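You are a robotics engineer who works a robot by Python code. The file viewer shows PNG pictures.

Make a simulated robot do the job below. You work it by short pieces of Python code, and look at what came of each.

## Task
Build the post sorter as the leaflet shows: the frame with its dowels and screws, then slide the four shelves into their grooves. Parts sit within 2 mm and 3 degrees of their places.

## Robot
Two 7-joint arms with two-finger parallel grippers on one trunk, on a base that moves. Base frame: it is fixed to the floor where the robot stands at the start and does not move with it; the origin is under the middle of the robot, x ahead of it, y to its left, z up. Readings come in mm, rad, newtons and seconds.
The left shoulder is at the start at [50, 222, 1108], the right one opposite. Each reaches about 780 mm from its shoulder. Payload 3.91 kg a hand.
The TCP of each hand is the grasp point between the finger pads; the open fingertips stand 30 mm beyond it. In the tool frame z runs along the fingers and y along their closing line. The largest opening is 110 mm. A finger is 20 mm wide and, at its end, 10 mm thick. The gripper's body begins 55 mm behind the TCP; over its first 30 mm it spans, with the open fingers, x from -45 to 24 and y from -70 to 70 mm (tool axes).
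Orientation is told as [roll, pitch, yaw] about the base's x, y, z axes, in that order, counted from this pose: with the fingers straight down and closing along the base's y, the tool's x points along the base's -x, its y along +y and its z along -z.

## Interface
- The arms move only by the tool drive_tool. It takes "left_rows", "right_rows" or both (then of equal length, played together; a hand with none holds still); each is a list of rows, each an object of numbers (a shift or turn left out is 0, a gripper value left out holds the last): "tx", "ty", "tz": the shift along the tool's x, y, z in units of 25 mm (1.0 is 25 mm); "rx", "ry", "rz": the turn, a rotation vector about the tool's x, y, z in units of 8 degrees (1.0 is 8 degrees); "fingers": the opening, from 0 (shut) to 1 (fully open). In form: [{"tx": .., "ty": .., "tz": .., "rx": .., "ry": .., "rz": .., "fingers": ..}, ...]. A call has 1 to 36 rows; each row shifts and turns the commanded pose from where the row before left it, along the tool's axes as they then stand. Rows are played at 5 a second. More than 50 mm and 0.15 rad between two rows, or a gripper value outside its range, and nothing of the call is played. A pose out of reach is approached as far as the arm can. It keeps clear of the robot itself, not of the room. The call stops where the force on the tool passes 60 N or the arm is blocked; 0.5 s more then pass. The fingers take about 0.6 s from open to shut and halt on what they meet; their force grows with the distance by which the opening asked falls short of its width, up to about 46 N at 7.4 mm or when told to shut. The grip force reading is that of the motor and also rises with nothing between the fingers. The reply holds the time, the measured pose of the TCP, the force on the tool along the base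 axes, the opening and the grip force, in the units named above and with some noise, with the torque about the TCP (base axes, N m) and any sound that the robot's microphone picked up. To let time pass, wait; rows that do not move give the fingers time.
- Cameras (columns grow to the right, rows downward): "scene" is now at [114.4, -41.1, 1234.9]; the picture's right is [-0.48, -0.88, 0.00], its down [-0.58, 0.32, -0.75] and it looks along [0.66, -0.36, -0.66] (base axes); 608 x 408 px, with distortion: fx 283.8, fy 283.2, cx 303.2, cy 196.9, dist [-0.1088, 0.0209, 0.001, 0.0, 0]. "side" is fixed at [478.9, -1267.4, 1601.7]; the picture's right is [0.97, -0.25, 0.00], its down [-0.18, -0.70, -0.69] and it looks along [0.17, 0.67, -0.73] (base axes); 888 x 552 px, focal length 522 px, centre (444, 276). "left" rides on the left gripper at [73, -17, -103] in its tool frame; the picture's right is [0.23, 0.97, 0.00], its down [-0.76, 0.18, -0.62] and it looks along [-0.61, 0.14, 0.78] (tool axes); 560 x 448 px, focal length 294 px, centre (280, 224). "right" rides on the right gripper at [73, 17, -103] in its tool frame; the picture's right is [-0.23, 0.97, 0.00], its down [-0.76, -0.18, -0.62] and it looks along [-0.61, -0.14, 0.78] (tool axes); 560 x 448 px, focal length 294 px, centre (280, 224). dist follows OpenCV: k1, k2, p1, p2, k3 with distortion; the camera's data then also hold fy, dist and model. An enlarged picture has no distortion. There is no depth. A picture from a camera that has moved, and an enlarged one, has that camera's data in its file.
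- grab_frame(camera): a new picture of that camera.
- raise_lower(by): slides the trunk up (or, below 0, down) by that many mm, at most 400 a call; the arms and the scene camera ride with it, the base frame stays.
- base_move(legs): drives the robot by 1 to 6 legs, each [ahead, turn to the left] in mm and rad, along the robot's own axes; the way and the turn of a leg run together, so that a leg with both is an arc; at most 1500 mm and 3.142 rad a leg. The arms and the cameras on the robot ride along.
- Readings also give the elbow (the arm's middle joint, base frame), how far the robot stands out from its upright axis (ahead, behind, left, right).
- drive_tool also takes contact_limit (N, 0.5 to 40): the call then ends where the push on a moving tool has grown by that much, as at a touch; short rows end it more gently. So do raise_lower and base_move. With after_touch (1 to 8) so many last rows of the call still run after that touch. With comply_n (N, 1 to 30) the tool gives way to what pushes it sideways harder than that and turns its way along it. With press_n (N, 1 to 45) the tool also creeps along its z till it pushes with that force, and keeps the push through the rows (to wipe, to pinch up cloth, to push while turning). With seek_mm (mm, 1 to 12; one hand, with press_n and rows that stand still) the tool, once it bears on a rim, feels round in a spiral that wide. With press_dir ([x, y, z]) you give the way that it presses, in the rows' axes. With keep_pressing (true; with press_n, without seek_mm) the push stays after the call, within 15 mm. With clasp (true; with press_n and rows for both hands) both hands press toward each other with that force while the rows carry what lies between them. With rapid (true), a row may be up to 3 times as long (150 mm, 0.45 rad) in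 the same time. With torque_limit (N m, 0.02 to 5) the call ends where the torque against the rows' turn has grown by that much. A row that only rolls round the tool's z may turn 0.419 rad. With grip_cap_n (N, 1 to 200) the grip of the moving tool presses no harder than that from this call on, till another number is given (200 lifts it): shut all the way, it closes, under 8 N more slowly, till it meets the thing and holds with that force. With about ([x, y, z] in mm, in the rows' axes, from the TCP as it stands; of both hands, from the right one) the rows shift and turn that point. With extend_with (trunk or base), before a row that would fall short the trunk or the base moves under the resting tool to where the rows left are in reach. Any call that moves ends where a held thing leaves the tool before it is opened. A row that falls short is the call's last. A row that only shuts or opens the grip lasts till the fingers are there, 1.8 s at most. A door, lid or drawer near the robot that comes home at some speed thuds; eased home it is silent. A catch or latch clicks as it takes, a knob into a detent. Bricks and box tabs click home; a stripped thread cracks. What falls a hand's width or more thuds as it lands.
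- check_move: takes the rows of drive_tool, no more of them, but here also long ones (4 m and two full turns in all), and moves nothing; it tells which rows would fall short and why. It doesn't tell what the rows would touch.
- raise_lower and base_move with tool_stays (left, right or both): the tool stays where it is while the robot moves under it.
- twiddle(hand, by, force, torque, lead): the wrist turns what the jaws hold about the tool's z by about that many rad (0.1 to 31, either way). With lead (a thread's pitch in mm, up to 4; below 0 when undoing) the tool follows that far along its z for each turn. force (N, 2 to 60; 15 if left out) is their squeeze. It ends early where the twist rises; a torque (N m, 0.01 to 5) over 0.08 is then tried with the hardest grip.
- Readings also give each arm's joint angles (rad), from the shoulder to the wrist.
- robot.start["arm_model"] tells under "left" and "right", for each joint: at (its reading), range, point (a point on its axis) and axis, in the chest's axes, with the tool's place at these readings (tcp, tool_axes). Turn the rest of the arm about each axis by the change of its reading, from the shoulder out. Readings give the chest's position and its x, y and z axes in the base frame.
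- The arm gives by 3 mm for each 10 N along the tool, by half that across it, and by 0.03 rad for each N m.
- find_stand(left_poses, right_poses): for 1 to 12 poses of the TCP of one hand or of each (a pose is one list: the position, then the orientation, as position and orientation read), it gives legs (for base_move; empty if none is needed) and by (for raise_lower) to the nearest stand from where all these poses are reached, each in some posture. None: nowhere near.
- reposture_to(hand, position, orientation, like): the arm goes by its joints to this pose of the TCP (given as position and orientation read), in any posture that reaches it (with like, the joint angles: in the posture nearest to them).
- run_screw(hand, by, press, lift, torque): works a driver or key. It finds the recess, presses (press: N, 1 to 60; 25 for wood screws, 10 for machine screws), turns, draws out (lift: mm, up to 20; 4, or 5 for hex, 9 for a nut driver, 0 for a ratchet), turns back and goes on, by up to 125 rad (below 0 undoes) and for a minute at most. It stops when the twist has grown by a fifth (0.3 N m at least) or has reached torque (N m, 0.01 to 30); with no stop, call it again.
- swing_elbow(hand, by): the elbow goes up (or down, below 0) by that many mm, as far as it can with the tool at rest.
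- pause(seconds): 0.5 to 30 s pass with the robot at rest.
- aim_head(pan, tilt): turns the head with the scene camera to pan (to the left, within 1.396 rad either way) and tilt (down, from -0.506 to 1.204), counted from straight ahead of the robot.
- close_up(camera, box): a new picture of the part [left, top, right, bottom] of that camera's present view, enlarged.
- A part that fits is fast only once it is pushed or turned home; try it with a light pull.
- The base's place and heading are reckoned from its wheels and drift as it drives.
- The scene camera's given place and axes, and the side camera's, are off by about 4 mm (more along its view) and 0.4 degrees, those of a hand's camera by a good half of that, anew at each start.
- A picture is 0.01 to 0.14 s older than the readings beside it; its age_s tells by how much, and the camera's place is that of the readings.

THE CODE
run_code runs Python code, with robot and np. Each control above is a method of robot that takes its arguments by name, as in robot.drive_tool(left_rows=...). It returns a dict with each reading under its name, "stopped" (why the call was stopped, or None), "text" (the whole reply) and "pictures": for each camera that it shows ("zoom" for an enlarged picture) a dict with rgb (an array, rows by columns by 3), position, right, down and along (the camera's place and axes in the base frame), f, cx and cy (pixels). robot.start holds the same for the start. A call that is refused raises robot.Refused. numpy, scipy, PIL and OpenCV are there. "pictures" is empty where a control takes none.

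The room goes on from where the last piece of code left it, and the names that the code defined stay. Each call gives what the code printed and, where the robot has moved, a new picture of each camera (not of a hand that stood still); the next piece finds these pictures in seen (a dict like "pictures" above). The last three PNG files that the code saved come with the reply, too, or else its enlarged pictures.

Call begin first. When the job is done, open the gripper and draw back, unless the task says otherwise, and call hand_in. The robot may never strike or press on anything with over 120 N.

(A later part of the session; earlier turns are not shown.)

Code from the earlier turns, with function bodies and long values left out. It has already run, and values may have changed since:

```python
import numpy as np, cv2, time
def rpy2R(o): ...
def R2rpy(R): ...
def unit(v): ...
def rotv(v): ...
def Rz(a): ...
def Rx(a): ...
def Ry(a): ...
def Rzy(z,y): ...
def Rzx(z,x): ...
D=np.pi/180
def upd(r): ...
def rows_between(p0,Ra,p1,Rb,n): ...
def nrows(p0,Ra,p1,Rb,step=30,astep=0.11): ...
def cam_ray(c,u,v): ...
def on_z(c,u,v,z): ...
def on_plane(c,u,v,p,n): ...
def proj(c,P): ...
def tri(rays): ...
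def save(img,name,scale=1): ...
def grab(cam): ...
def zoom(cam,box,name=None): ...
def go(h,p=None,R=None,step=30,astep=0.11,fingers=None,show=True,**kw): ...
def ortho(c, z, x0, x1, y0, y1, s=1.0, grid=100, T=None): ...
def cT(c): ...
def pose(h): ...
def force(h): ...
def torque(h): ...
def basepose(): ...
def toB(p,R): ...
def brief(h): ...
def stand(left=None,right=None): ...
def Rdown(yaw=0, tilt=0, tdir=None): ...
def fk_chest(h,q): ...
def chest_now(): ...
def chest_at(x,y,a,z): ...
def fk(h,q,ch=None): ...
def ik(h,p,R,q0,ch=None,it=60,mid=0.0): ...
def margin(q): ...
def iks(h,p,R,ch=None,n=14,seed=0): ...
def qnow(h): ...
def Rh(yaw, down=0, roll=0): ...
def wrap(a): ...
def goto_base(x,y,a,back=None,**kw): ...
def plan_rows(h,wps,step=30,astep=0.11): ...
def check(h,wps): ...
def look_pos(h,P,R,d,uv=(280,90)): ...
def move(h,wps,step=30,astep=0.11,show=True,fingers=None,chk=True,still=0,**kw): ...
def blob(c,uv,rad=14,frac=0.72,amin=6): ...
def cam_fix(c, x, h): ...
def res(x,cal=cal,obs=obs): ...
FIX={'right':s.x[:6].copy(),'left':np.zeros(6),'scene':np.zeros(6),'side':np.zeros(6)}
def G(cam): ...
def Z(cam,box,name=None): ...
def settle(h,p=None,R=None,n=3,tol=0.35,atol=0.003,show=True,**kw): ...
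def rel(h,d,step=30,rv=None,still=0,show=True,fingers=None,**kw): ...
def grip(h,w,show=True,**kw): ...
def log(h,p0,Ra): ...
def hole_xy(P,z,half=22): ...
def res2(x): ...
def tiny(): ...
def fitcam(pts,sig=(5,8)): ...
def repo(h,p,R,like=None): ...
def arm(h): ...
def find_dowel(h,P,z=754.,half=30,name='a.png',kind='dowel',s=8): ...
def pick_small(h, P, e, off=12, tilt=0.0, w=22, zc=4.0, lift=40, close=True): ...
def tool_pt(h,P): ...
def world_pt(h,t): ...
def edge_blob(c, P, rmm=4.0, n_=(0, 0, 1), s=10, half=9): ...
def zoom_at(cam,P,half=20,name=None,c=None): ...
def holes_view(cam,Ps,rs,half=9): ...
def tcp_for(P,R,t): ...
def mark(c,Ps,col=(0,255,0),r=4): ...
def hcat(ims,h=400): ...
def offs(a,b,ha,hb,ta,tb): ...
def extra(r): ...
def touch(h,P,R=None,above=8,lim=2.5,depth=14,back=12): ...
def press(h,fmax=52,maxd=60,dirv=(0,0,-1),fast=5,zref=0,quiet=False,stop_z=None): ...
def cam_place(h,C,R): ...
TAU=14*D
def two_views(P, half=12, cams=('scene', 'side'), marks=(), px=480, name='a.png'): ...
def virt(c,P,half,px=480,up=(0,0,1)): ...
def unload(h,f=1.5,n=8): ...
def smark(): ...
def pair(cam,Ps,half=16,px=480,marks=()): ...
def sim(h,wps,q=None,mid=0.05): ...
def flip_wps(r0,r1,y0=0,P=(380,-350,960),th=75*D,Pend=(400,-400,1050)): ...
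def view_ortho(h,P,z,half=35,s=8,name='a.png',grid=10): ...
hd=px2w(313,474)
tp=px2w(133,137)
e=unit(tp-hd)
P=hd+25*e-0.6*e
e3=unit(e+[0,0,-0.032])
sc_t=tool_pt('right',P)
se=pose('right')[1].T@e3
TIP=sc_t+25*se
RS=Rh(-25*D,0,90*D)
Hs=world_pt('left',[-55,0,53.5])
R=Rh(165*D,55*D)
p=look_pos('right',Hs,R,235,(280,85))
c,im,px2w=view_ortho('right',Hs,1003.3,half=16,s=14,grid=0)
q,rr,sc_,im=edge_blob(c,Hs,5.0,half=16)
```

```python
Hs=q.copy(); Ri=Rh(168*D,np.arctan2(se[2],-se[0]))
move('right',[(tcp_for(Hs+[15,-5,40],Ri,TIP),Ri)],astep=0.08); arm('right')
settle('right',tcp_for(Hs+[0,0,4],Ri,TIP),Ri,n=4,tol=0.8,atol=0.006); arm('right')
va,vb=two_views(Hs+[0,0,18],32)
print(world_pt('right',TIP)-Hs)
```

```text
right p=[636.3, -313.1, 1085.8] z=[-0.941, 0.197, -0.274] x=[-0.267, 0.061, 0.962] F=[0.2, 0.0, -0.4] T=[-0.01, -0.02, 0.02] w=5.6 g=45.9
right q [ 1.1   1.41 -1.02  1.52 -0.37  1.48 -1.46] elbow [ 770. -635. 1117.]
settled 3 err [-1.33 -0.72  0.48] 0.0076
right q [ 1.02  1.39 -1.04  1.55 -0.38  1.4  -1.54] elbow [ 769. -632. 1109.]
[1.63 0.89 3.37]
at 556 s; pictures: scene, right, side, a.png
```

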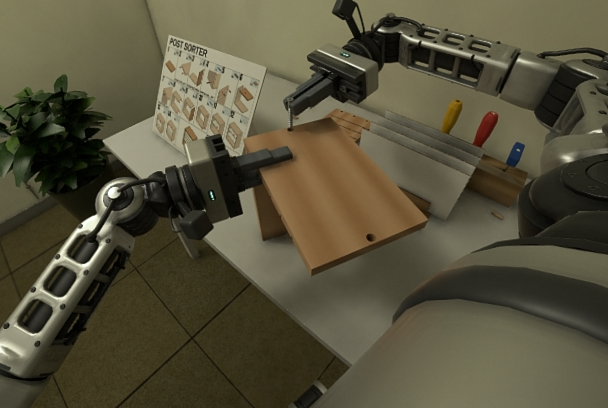

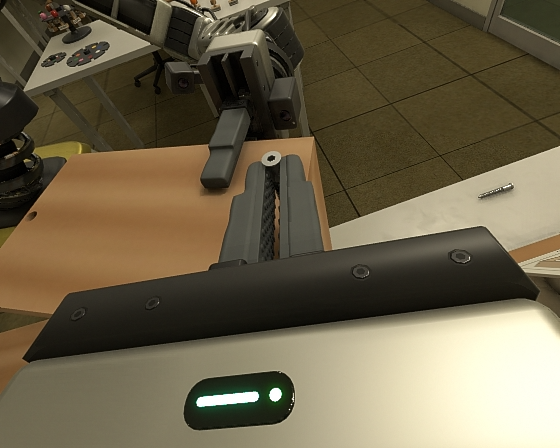

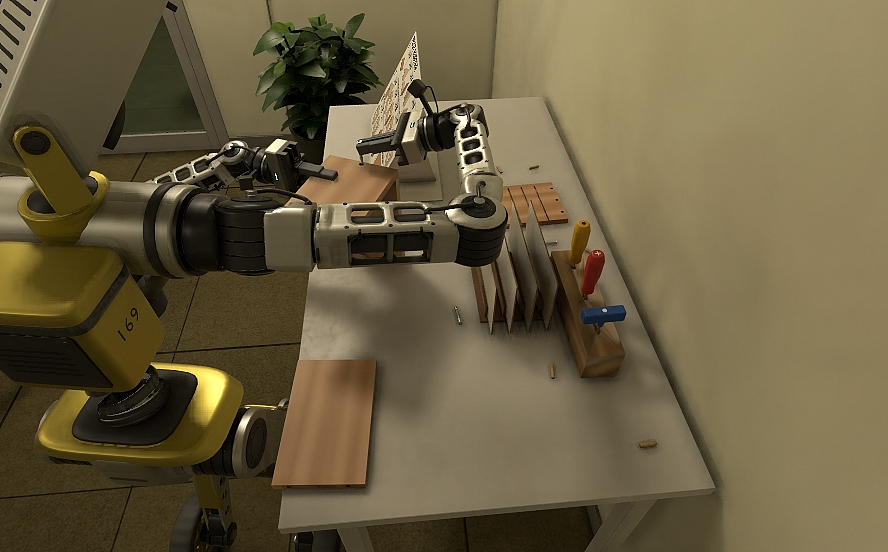

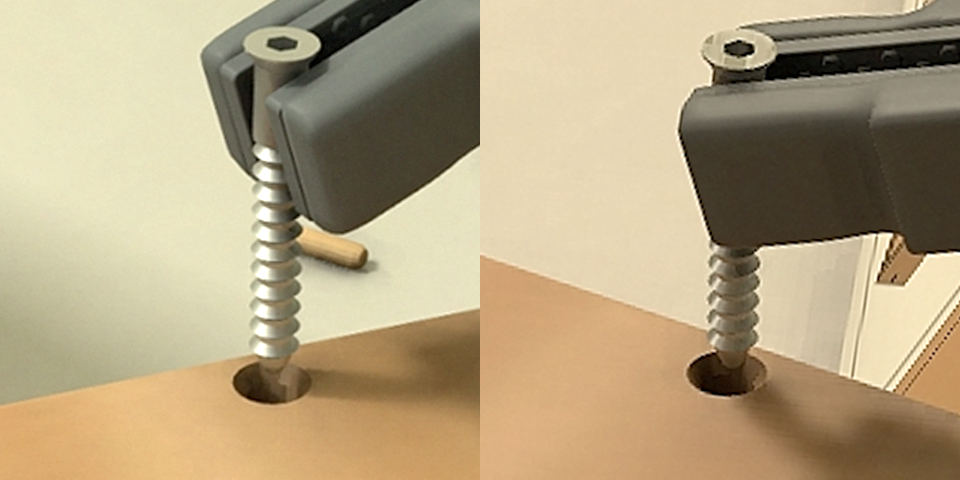

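```python
r=rel('right',[-0.8,-0.3,-4],step=1,contact_limit=3,show=False)
r=rel('right',[0,0,-20],step=1,contact_limit=3); print(world_pt('right',TIP)-Hs)
va,vb=two_views(Hs+[0,0,18],32,px=400)
```

```text
STOP stopped in row 6 (right hand): the force on the tool changed by as much as was asked; the commanded pose now lies on the row's line, as far along as the tool got
right p=[619.4, -307.4, 1042.5] z=[-0.938, 0.203, -0.28] x=[-0.274, 0.057, 0.96] F=[1.4, -0.4, -0.7] T=[-0.01, 0.03, 0.04] w=5.6 g=46.2
[-1.02 -0.71 -4.66]
at 559 s; pictures: scene, right, side, a.png
```

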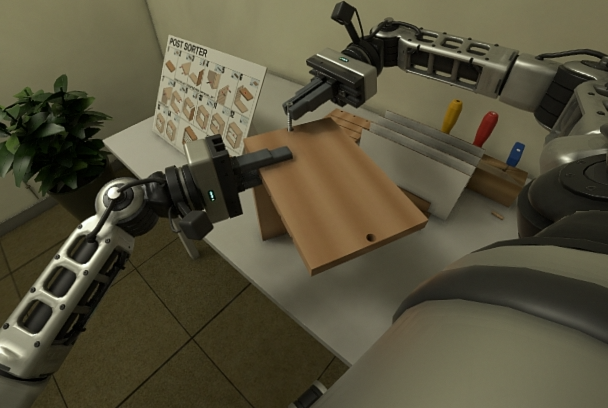

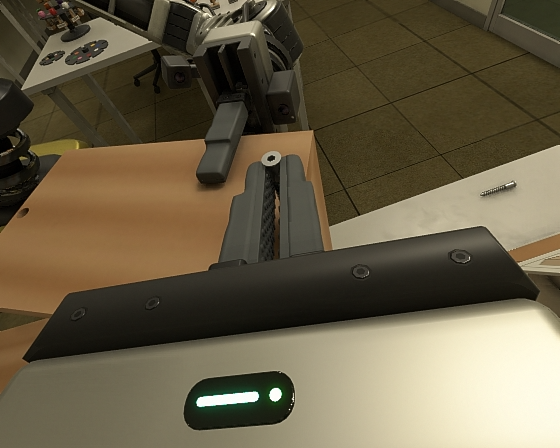

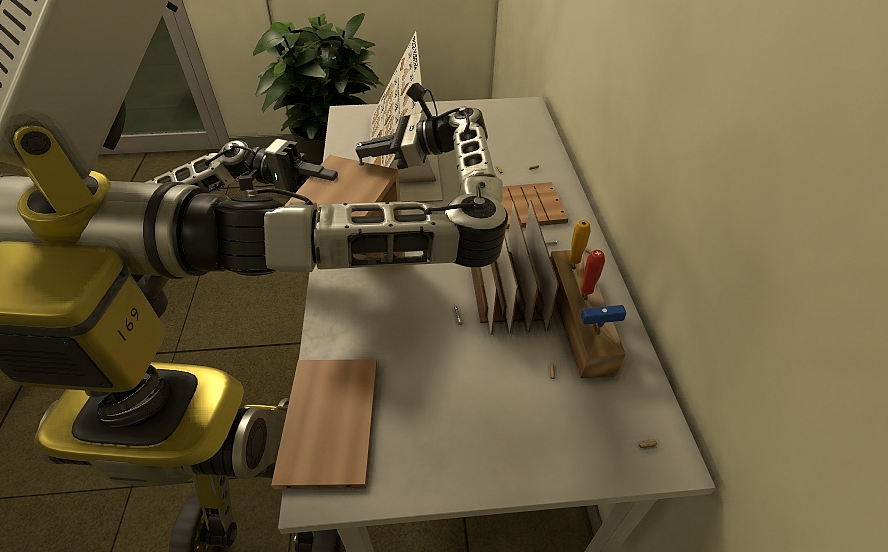

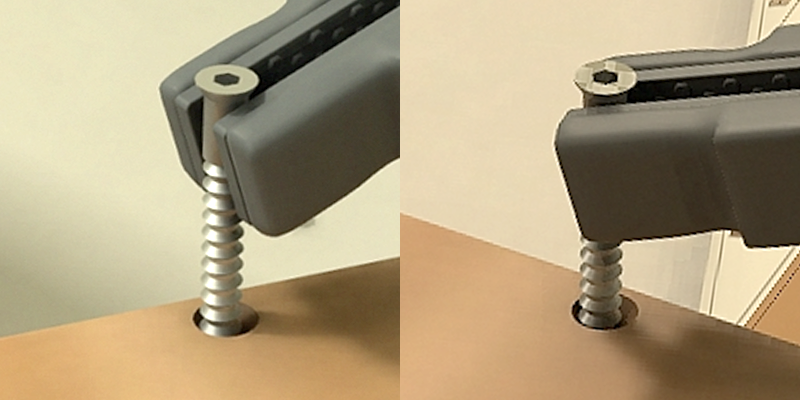

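```python
r=rel('right',[0.8,0,0],show=False)
r=rel('right',[0,0,-17],step=1,contact_limit=6,comply_n=1.5); print(world_pt('right',TIP)-Hs, extra(r))
va,vb=two_views(Hs+[0,0,18],32,px=400)
```

```text
STOP stopped in row 16 (right hand): the force on the tool changed by as much as was asked; the commanded pose now lies on the row's line, as far along as the tool got
right p=[620.7, -305.3, 1029.9] z=[-0.941, 0.198, -0.276] x=[-0.271, 0.055, 0.961] F=[0.9, -0.1, 0.6] T=[0.0, -0.01, 0.0] w=5.6 g=45.9
[  0.06   1.19 -17.15] ["stopped in row 16 (right hand): the force on the tool changed by as much as was asked; the commanded pose now lies on the row's line, as far along as the tool got"]
at 563 s; pictures: scene, right, side, a.png
```

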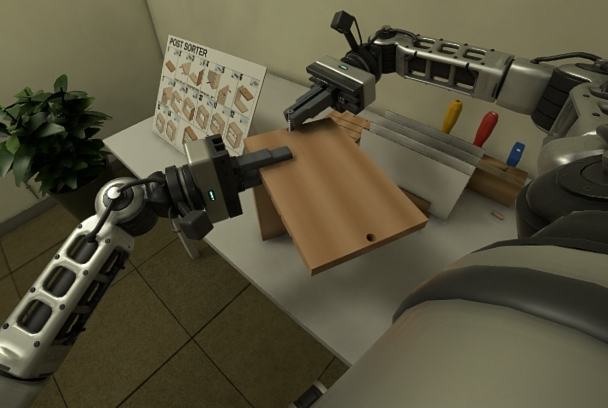

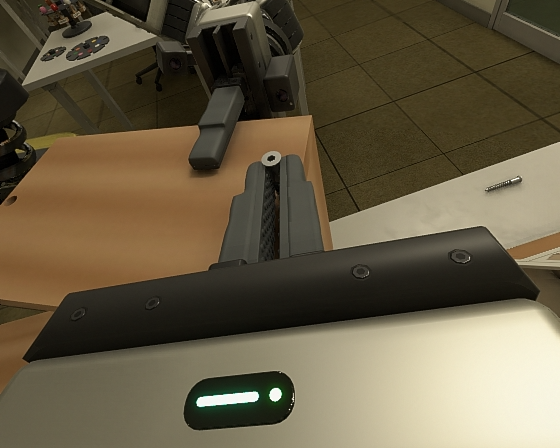

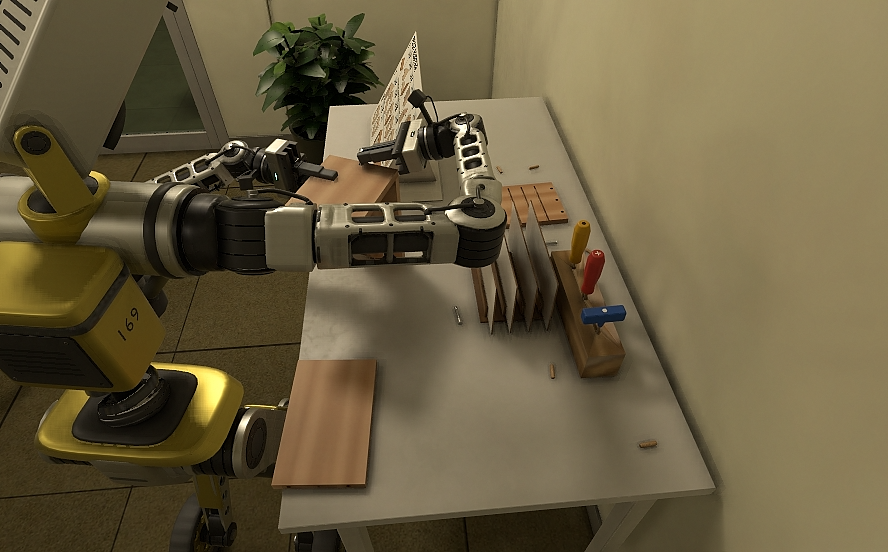

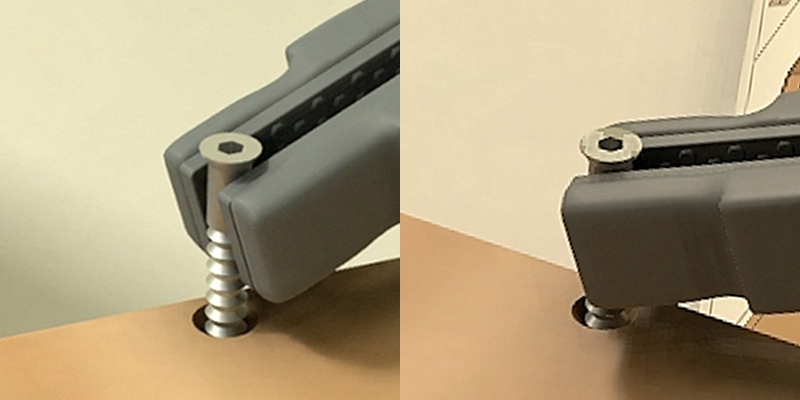

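```python
grip('right',20); rel('right',[45,-10,25],step=8,show=False)
R=Rdown(0)
move('right',[([760,-400,1100],Rh(170*D,50*D)),([880,-560,1040],Rdown(-10*D)),([985,-620,1010],R)],fingers=70/110,still=2); arm('right')
c1=zoom_at('right',[1005,-625,890],55,'a.png')
c2=zoom_at('side',[1005,-625,850],80,'b.png')
```

```text
right p=[620.6, -305.0, 1029.6] z=[-0.941, 0.196, -0.276] x=[-0.271, 0.055, 0.961] F=[-1.0, 0.2, 0.1] T=[0.01, 0.04, -0.01] w=20.7 g=0.1
right p=[985.0, -620.1, 1009.1] z=[-0.008, 0.005, -1.0] x=[-1.0, -0.001, 0.008] F=[0.1, -1.1, -0.4] T=[0.0, 0.0, 0.01] w=69.6 g=0.0
right q [ 1.12  1.93 -1.16  1.1  -1.42  1.63 -2.53] elbow [ 738. -770. 1180.]
at 570 s; pictures: scene, right, side, a.png, b.png
```

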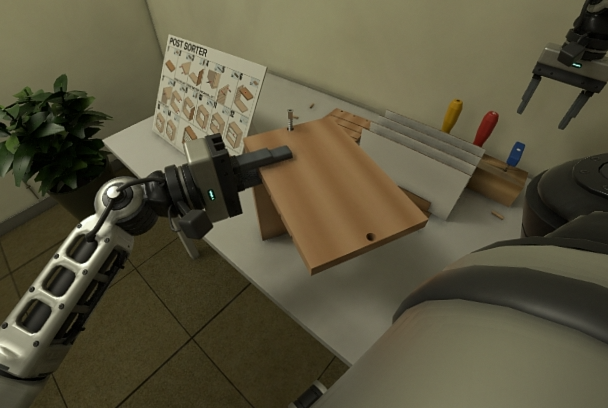

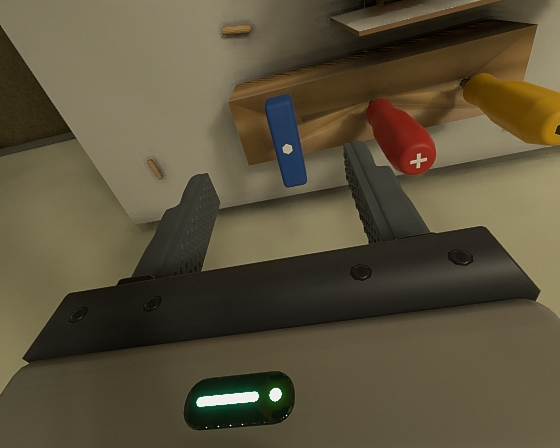

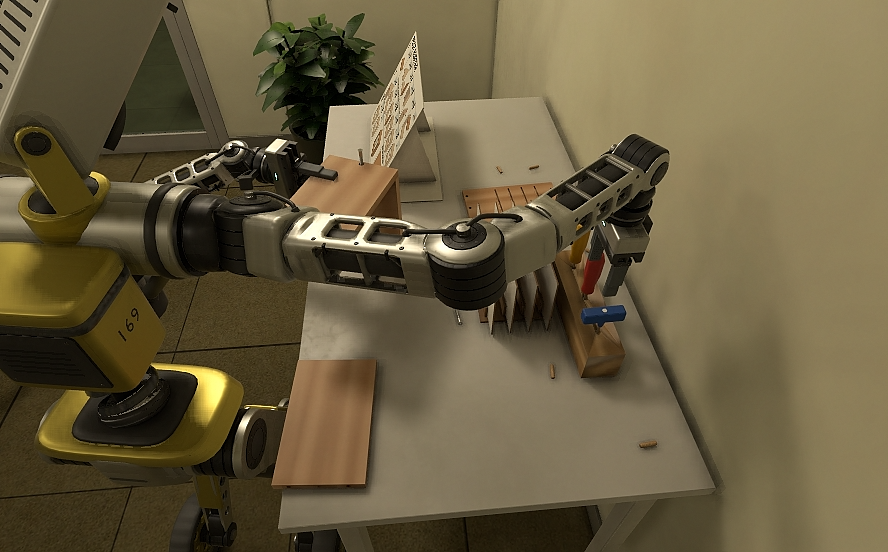

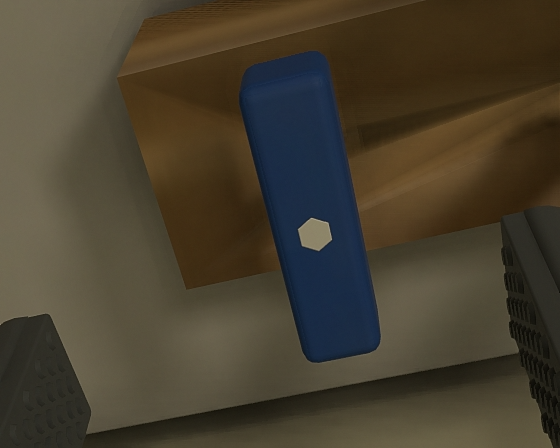

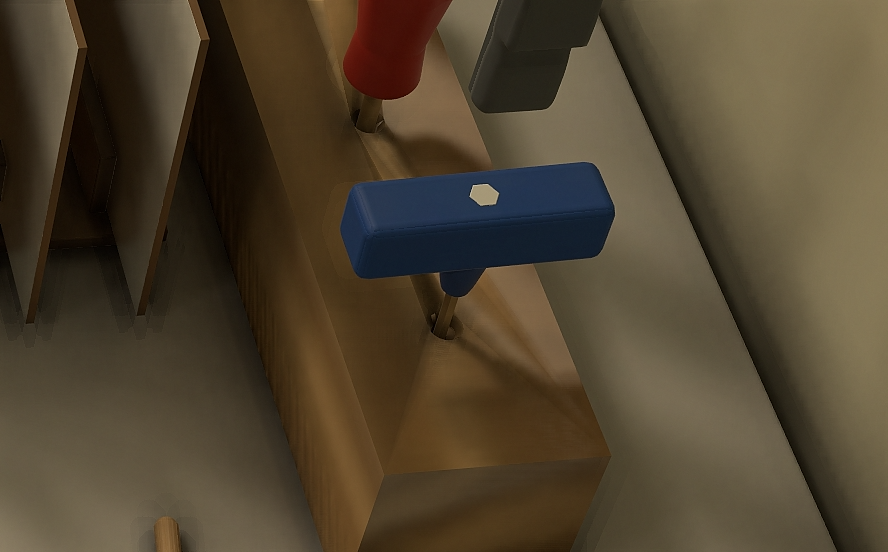

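```python
R=Rdown(20*D,35*D); p=look_pos('right',[1005,-625,850],R,260,(280,100)); print(p)
move('right',[([900,-680,980],Rdown(10*D,20*D)),(p,R)],still=2); arm('right')
c3=zoom_at('right',[1005,-625,850],65,'a.png')
```

```text
[ 928.75 -654.83  973.68]
right p=[928.9, -654.3, 972.1] z=[0.542, 0.191, -0.818] x=[-0.767, -0.287, -0.575] F=[-0.1, 0.5, -0.1] T=[-0.01, -0.03, 0.02] w=69.6 g=0.1
right q [ 1.36  2.48 -1.58  1.97 -1.86  0.88 -2.44] elbow [ 630. -896. 1181.]
at 572 s; pictures: scene, right, side, a.png
```

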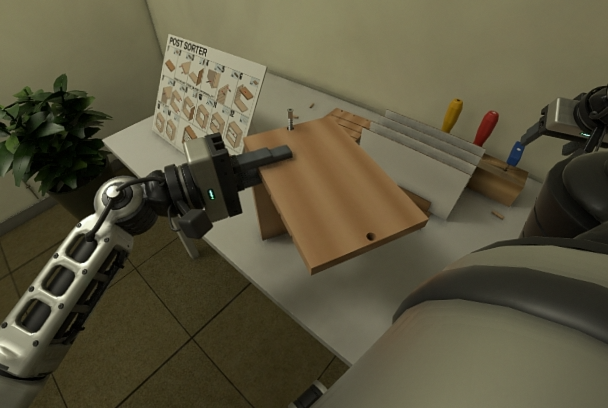

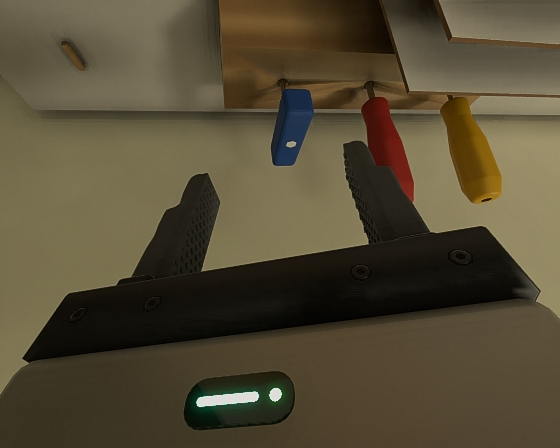

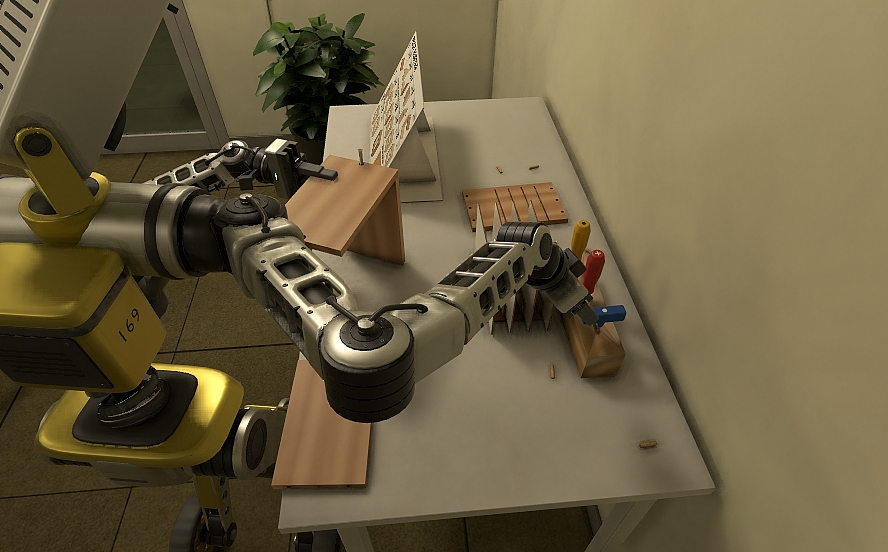

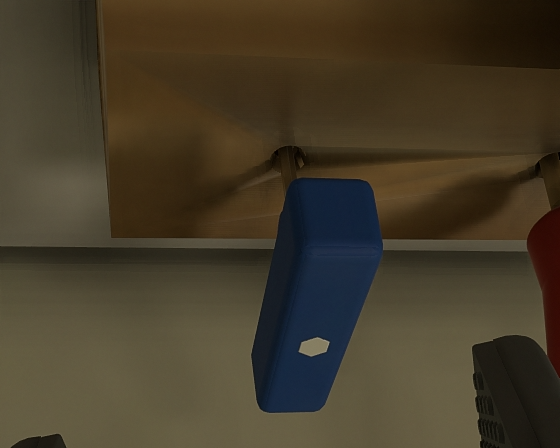

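```python
Kt,e=tri([cam_ray(c1,315,234.5),cam_ray(c3,314,346.5)]); print('top',Kt,e)
Ks,e=tri([cam_ray(c1,315,234.5),cam_ray(c3,314,346.5),cam_ray(c2,484,194.5)]); print('top3',Ks,e)
o,dv=cam_ray(c2,484,194.5); off=Kt-(o+dv*((Kt-o)@dv)); print('side offset',off)
o2,dv2=cam_ray(c2,445,327)
Kh,e=tri([(o2+off,dv2),cam_ray(c3,288,158)]); print('hole',Kh,e)
o2,dv2=cam_ray(c2,384,474); print('block corner',tri([(o2+off,dv2),cam_ray(c1,118,77)]))
print('red top',tri([cam_ray(cam_fix(cT(seen['right']),FIX['right'],0),0,0),cam_ray(c1,0,0)])[0]*0)
save(ortho(c1,Kt[2],Kt[0]-50,Kt[0]+50,Kt[1]-30,Kt[1]+30,7,10),'a.png')
```

```text
top [1013.05 -618.28  882.8 ] [0.38, 0.38]
top3 [1012.33 -618.59  882.45] [0.9, 0.86, 1.49]
side offset [1.73 0.72 1.39]
hole [1015.64 -617.11  817.74] [0.26, 0.26]
block corner (array([ 981.8 , -667.94,  816.2 ]), [0.04, 0.04])
red top [ 0. -0.  0.]
at 572 s; pictures: a.png
```

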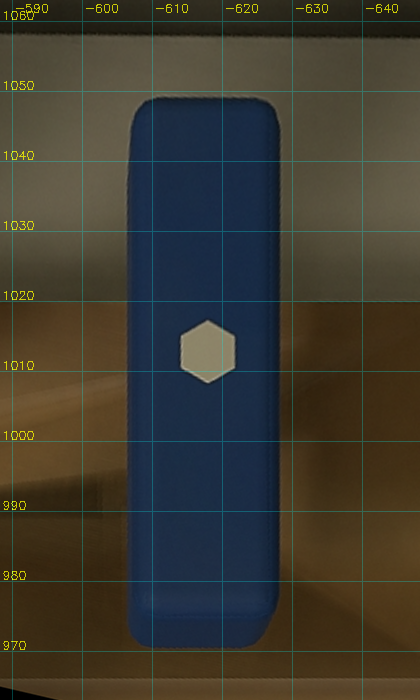

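```python
RK=Rdown(-270*D)
move('right',[([930,-650,990],Rdown(-20*D)),([960,-640,1000],Rdown(-140*D)),([990,-630,990],Rdown(-230*D)),([1013,-618,950],RK)],fingers=100/110,still=2); arm('right')
settle('right',[1013,-618,935],RK,tol=0.8)
c=zoom_at('right',Kt,50); im=ortho(c,Kt[2],Kt[0]-50,Kt[0]+50,Kt[1]-30,Kt[1]+30,7,10); save(im,'a.png')
g=ortho(c,Kt[2],Kt[0]-10,Kt[0]+10,Kt[1]-10,Kt[1]+10,10,0); m=g[...,0]>0.5*(g[...,0].max()+np.median(g[...,0])); yy,xx=np.nonzero(m); Km=np.array([Kt[0]+10-yy.mean()/10,Kt[1]+10-xx.mean()/10,Kt[2]]); print(Km)
```

```text
right p=[1014.3, -620.5, 950.5] z=[-0.005, 0.007, -1.0] x=[-0.003, -1.0, -0.007] F=[1.0, 0.4, -0.7] T=[-0.02, 0.02, -0.03] w=99.7 g=0.0
right q [ 0.79  1.84 -1.2   0.92 -1.17  1.38  2.05] elbow [ 751. -736. 1185.]
settled 2 err [-0.95 -0.01  0.2 ] 0.0032
[1013.29 -619.2   882.8 ]
at 584 s; pictures: scene, right, side, a.png
```

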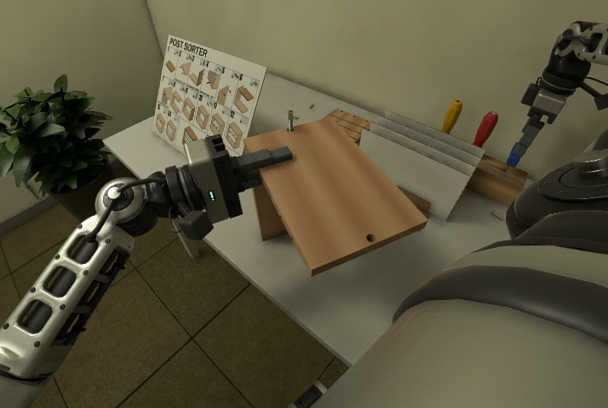

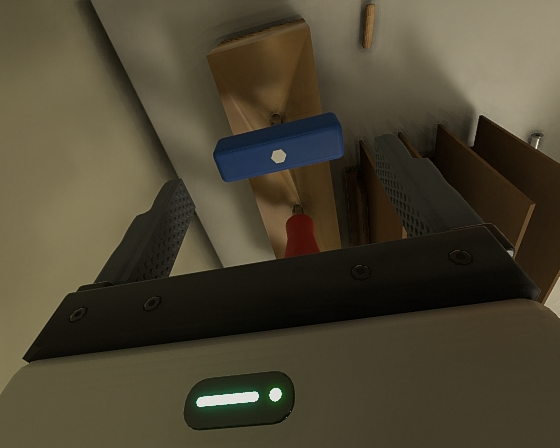

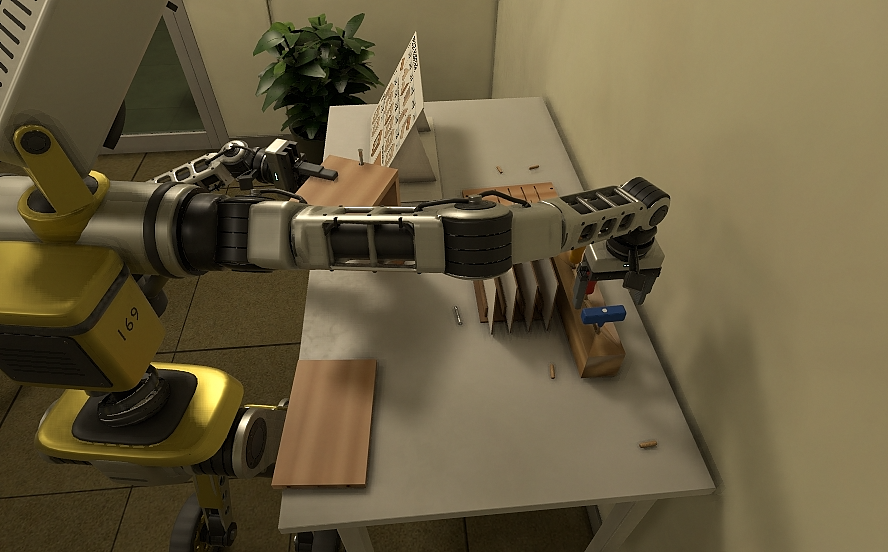

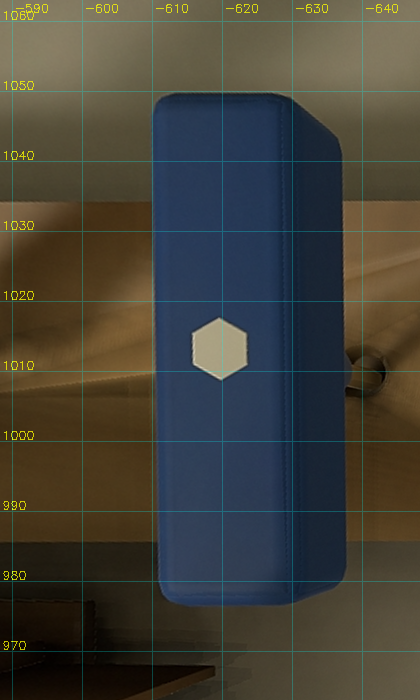

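```python
r=move('right',[([1013.5,-618.3,875],RK)],step=6,contact_limit=4)
settle('right',[1013.5,-618.3,860],RK,tol=0.7,n=4,contact_limit=4)
grip('right',80); grip('right',0); KEYP=pose('right'); KEYBASE=basepose()
r=rel('right',[0,0,100],step=5,contact_limit=8)
move('right',[([1000,-630,1060],RK)],still=3)
c=Z('right',[200,40,360,200],'a.png')
```

```text
right p=[1011.9, -618.3, 875.1] z=[-0.003, 0.005, -1.0] x=[-0.001, -1.0, -0.005] F=[-0.6, 0.3, 1.1] T=[0.0, -0.02, -0.01] w=99.7 g=0.1
settled 3 err [-0.32 -0.49 -2.3 ] 0.002
right p=[1014.1, -617.5, 862.1] z=[-0.005, -0.007, -1.0] x=[0.001, -1.0, 0.007] F=[0.2, 0.0, 0.8] T=[0.02, 0.01, 0.01] w=80.0 g=0.1
right p=[1014.4, -618.1, 862.1] z=[-0.002, -0.001, -1.0] x=[0.001, -1.0, 0.001] F=[2.1, -0.5, 0.2] T=[-0.04, -0.04, -0.02] w=75.3 g=45.4
right p=[1012.3, -617.8, 962.9] z=[-0.004, 0.001, -1.0] x=[0.001, -1.0, -0.001] F=[0.3, 0.0, -0.4] T=[0.0, 0.03, -0.03] w=75.3 g=45.9
right p=[1001.1, -630.2, 1059.6] z=[0.002, -0.005, -1.0] x=[0.0, -1.0, 0.005] F=[-0.1, -1.0, -0.5] T=[0.0, -0.02, -0.03] w=75.3 g=45.8
at 598 s; pictures: scene, right, side, a.png
```

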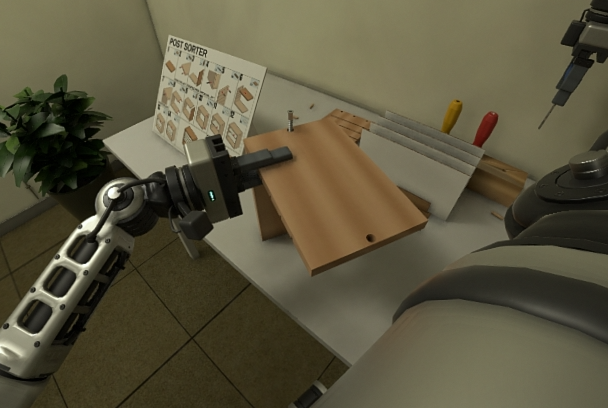

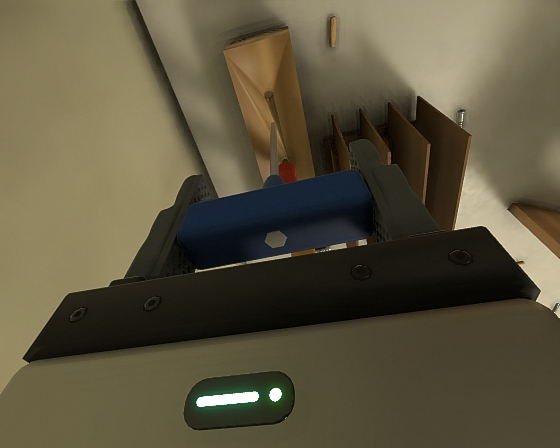

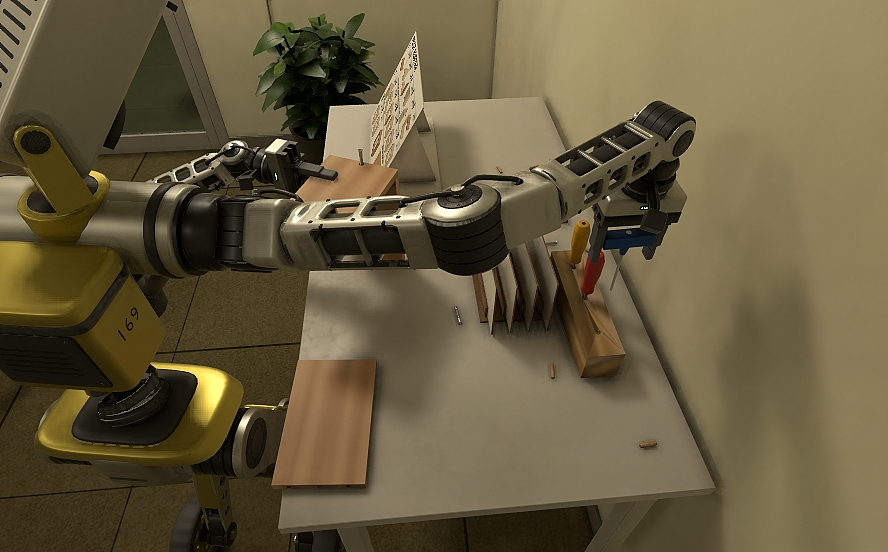

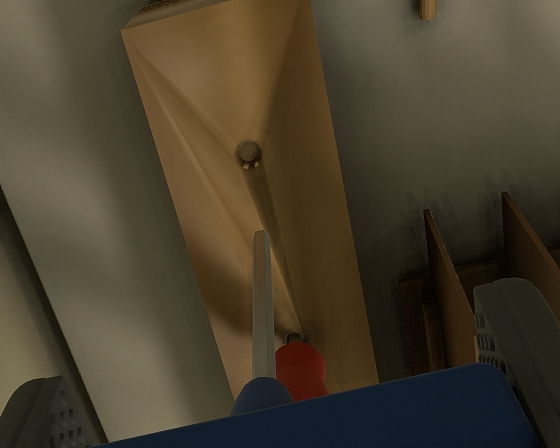

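```python
x,y,a_=basepose()
for z in (1140,1170,1200,1230):
    s_=iks('right',[594,-301,1150],Rdown(-60*D),chest_at(x,y,a_,z),n=8)
    print(z,[(np.round(q,2).tolist(),np.round(fk('right',q,chest_at(x,y,a_,z))[2][3]).tolist()) for q in s_[:2]])
print(check('right',[([850,-520,1130],Rdown(-170*D)),([700,-380,1170],Rdown(-100*D)),([594,-301,1165],Rdown(-60*D))])['text'])
c=Z('side',[150,340,330,500],'a.png')
```

```text
1140 [([2.42, 0.93, -2.04, 1.7, -1.06, 1.75, -0.0], [720.0, -554.0, 1279.0]), ([-0.51, 2.31, 0.79, 1.7, -0.93, 1.61, -0.09], [700.0, -569.0, 1317.0])]
1170 [([2.34, 0.97, -2.0, 1.76, -1.13, 1.71, 0.03], [728.0, -552.0, 1291.0]), ([-0.55, 2.28, 0.77, 1.76, -0.97, 1.54, -0.07], [706.0, -567.0, 1337.0])]
1200 [([2.25, 1.01, -1.96, 1.82, -1.19, 1.67, 0.06], [735.0, -550.0, 1303.0]), ([-0.59, 2.26, 0.74, 1.82, -1.02, 1.47, -0.04], [711.0, -564.0, 1359.0])]
1230 [([2.14, 1.04, -1.92, 1.86, -1.26, 1.64, 0.08], [741.0, -548.0, 1315.0]), ([-0.62, 2.25, 0.71, 1.86, -1.06, 1.39, -0.03], [714.0, -560.0, 1382.0])]
every row is in reach
at 598 s; pictures: scene, side, a.png
```

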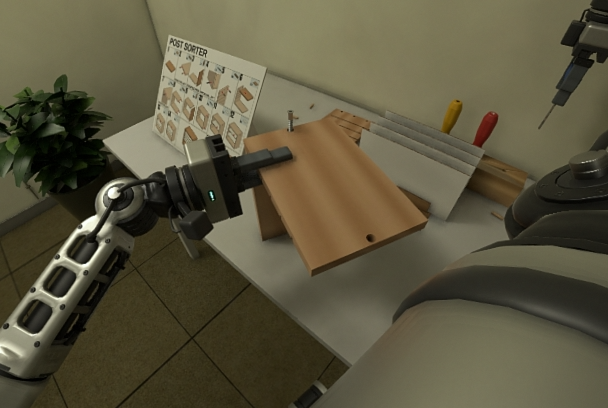

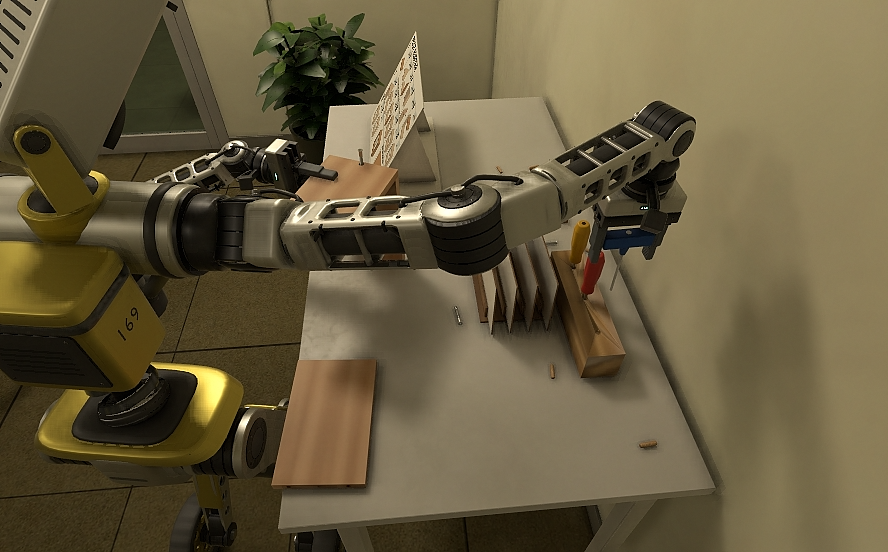

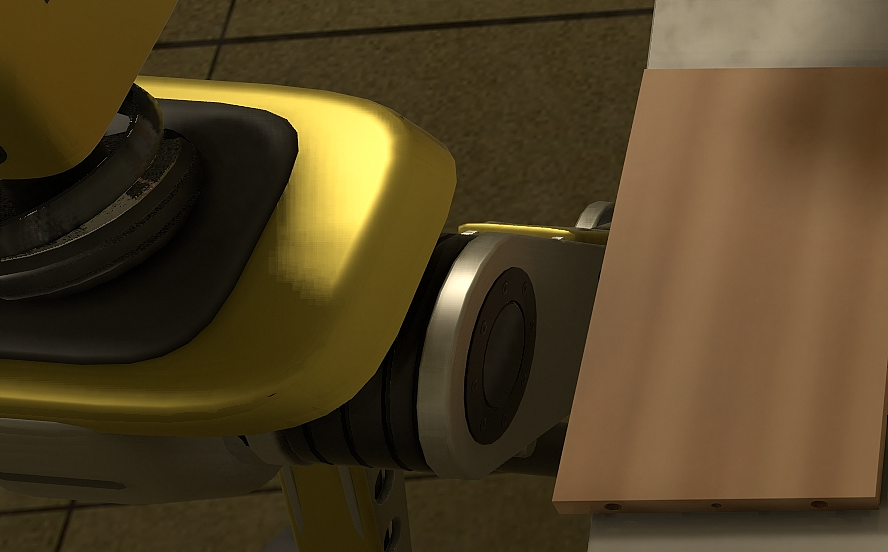

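```python
RD=Rdown(-60*D)
move('right',[([850,-520,1130],Rdown(-170*D)),([700,-380,1175],Rdown(-100*D)),([594,-301,1175],RD)],still=2); arm('right')
settle('right',[594,-301,1160],RD,tol=0.8)
Ph=Hs+[0,0,33]
va,vb,vc=two_views(Ph+[0,0,5],25,cams=('scene','side','right'),px=400)
```

```text
right p=[595.1, -299.2, 1175.7] z=[-0.005, 0.005, -1.0] x=[-0.494, 0.869, 0.007] F=[-0.8, 0.3, -0.6] T=[-0.02, 0.02, 0.0] w=75.2 g=45.9
right q [-0.4   2.41  0.67  1.62 -0.81  1.6  -0.18] elbow [ 677. -577. 1340.]
settled 2 err [-0.83 -0.11 -1.1 ] 0.0097
at 608 s; pictures: scene, right, side, a.png
```

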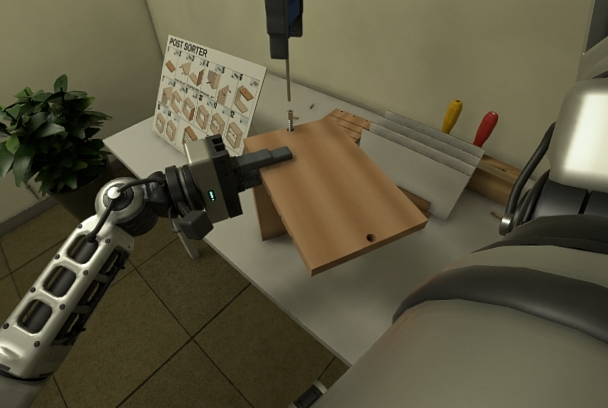

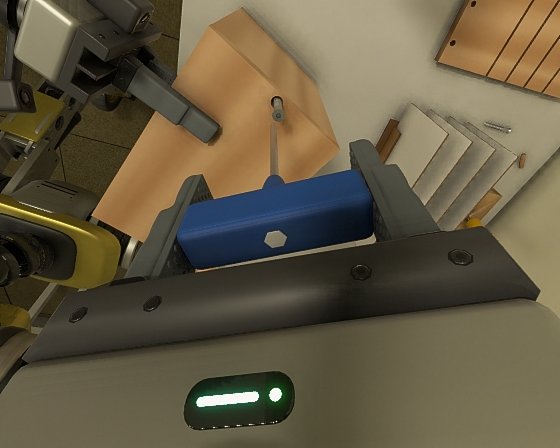

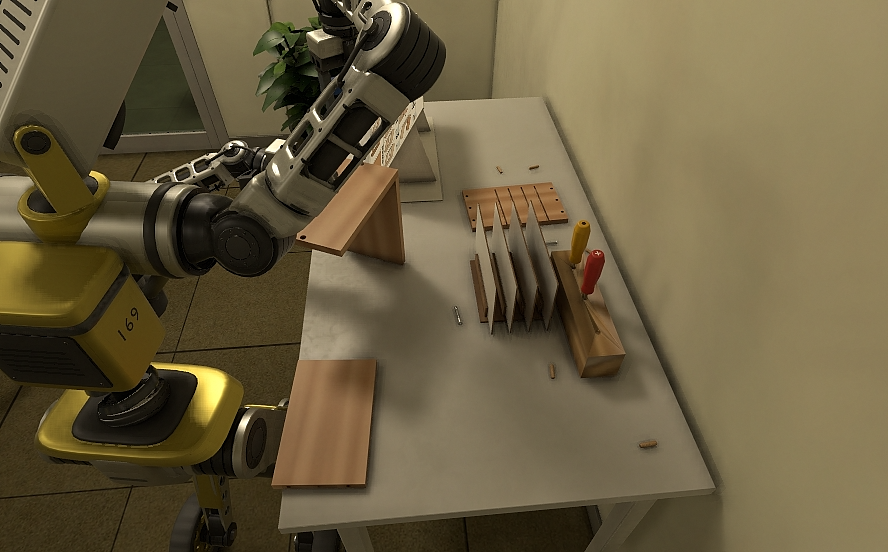

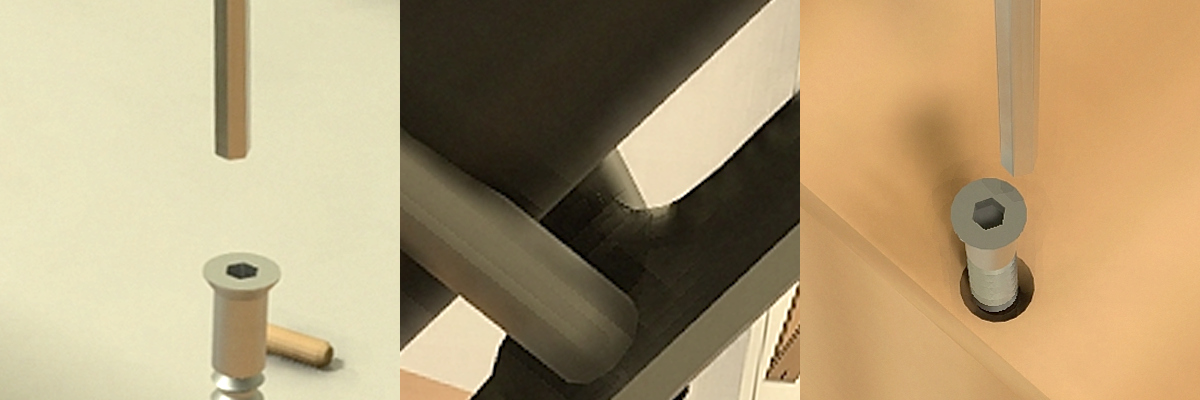

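```python
def reg(c,uv,P):
    # shift camera c so that pixel uv looks at P
    c=dict(c); o,d=cam_ray(c,*uv); c['position']=c['position']+(np.array(P)-(o+d*((np.array(P)-o)@d))); return c
Hh,e=tri([cam_ray(va,241,271),cam_ray(vc,189,214)]); print('head',Hh,e)
Hh2=on_z(vc,189,214,Hh[2]); va2=reg(va,(241,271),Hh2)
T,e=tri([cam_ray(va2,231,153),cam_ray(vc,219,160)]); print('tip',T,e,'tip-head',T-Hh2); KT=tool_pt('right',T); print('tip in tool',KT)
print('hole',on_z(vc,197,286,1003.3))
```

```text
head [ 597.09 -303.15 1030.3 ] [1.48, 1.48]
tip [ 592.42 -303.8  1049.05] [0.15, 0.15] tip-head [-3.51 -1.65 18.75]
tip in tool [ -1.34  -4.31 112.02]
hole [ 594.4  -300.49 1003.3 ]
at 608 s; pictures: none, as the robot has not moved
```

```python
def in_tool(h,c):
    p,R=pose(h); c=dict(c); c['position']=R.T@(c['position']-p)
    for k in('right','down','along'): c[k]=R.T@c[k]
    return c
ct=in_tool('right',G('right')); print('mark',on_z(ct,275.5,239,-21),'cam',ct['position'])
vct=in_tool('right',vc); print('tip by hand cam',on_z(vct,219,160,106))
p0=pose('right')[0]; ims=[]; rolls=[]
for y in (-150,-60,30):
    move('right',[(p0,Rdown(y*D))],still=2,show=False)
    v=virt(zoom_at('scene',Ph+[0,0,50],70),Ph+[0,0,50],70,560); rolls.append((v,pose('right')))
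    ims.append(mark(v,[world_pt('right',[0,0,106]),world_pt('right',[0,0,50])])[:,180:380]); print(brief('right'))
save(np.hstack(ims),'a.png',1.5)
```

```text
mark [  3.15  -0.55 -21.  ] cam [  73.9    17.39 -103.53]
tip by hand cam [  0.62  -3.66 106.  ]
right p=[594.4, -301.0, 1161.8] z=[-0.001, 0.0, -1.0] x=[0.866, 0.499, -0.001] F=[0.2, 0.6, -0.2] T=[-0.02, 0.03, -0.02] w=75.2 g=45.6
right p=[594.2, -301.0, 1162.3] z=[0.003, -0.003, -1.0] x=[-0.5, 0.866, -0.004] F=[-0.4, -0.1, -1.2] T=[-0.02, -0.01, 0.0] w=75.2 g=45.8
right p=[595.2, -301.1, 1160.0] z=[-0.005, 0.002, -1.0] x=[-0.863, -0.505, 0.003] F=[0.4, 0.4, -0.4] T=[-0.02, 0.01, -0.03] w=75.2 g=46.4
at 619 s; pictures: scene, right, side, a.png
```

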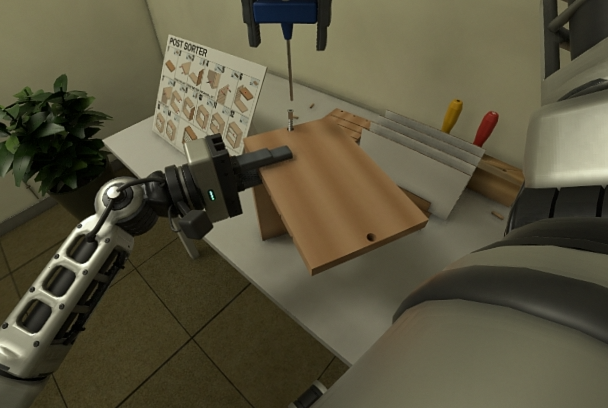

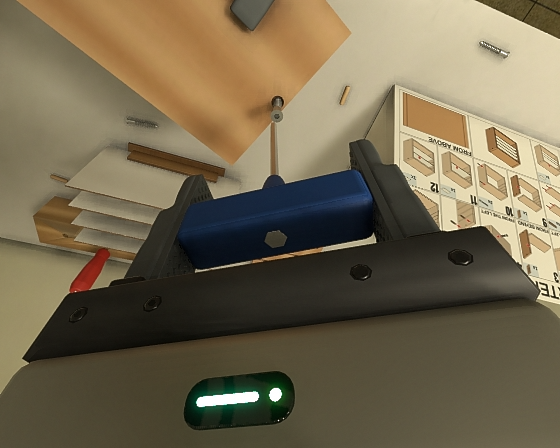

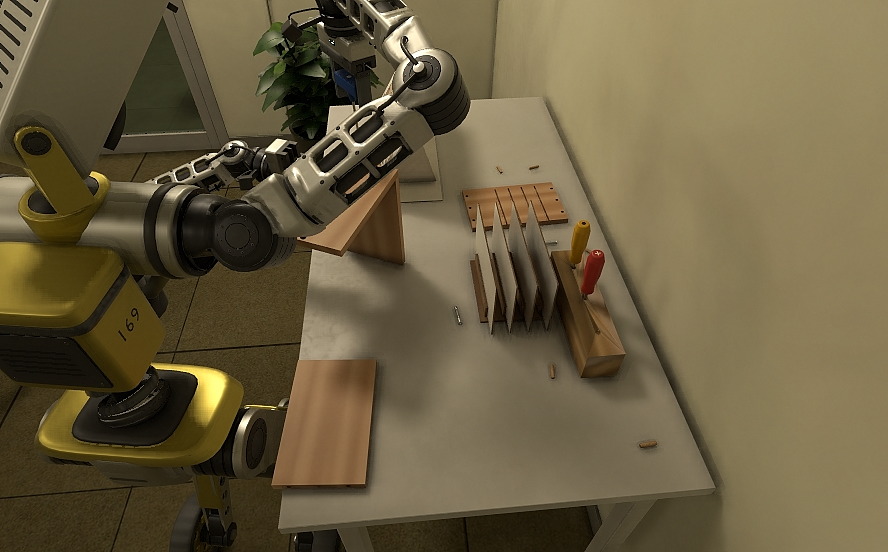

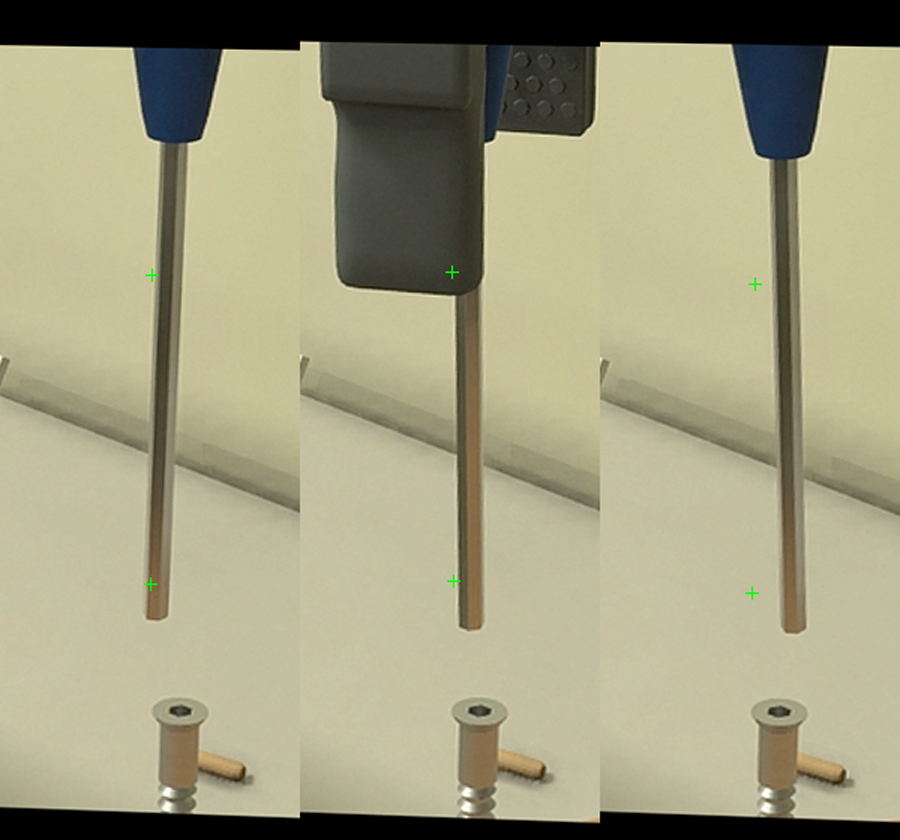

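```python
move('right',[([598.2,-299.3,1158],RD)],show=False)
settle('right',[598.2,-299.3,1152],RD,tol=0.7,n=4,atol=0.005)
va,vc=two_views(Ph+[0,0,2],16,cams=('scene','right'),px=400); print(va['right'],vc['right'],vc['along'])
```

```text
settled 3 err [-0.81 -1.33  1.2 ] 0.0028
[ 0.69 -0.72  0.  ] [-0.97 -0.23  0.  ] [ 0.08 -0.33 -0.94]
at 624 s; pictures: scene, right, side, a.png
```

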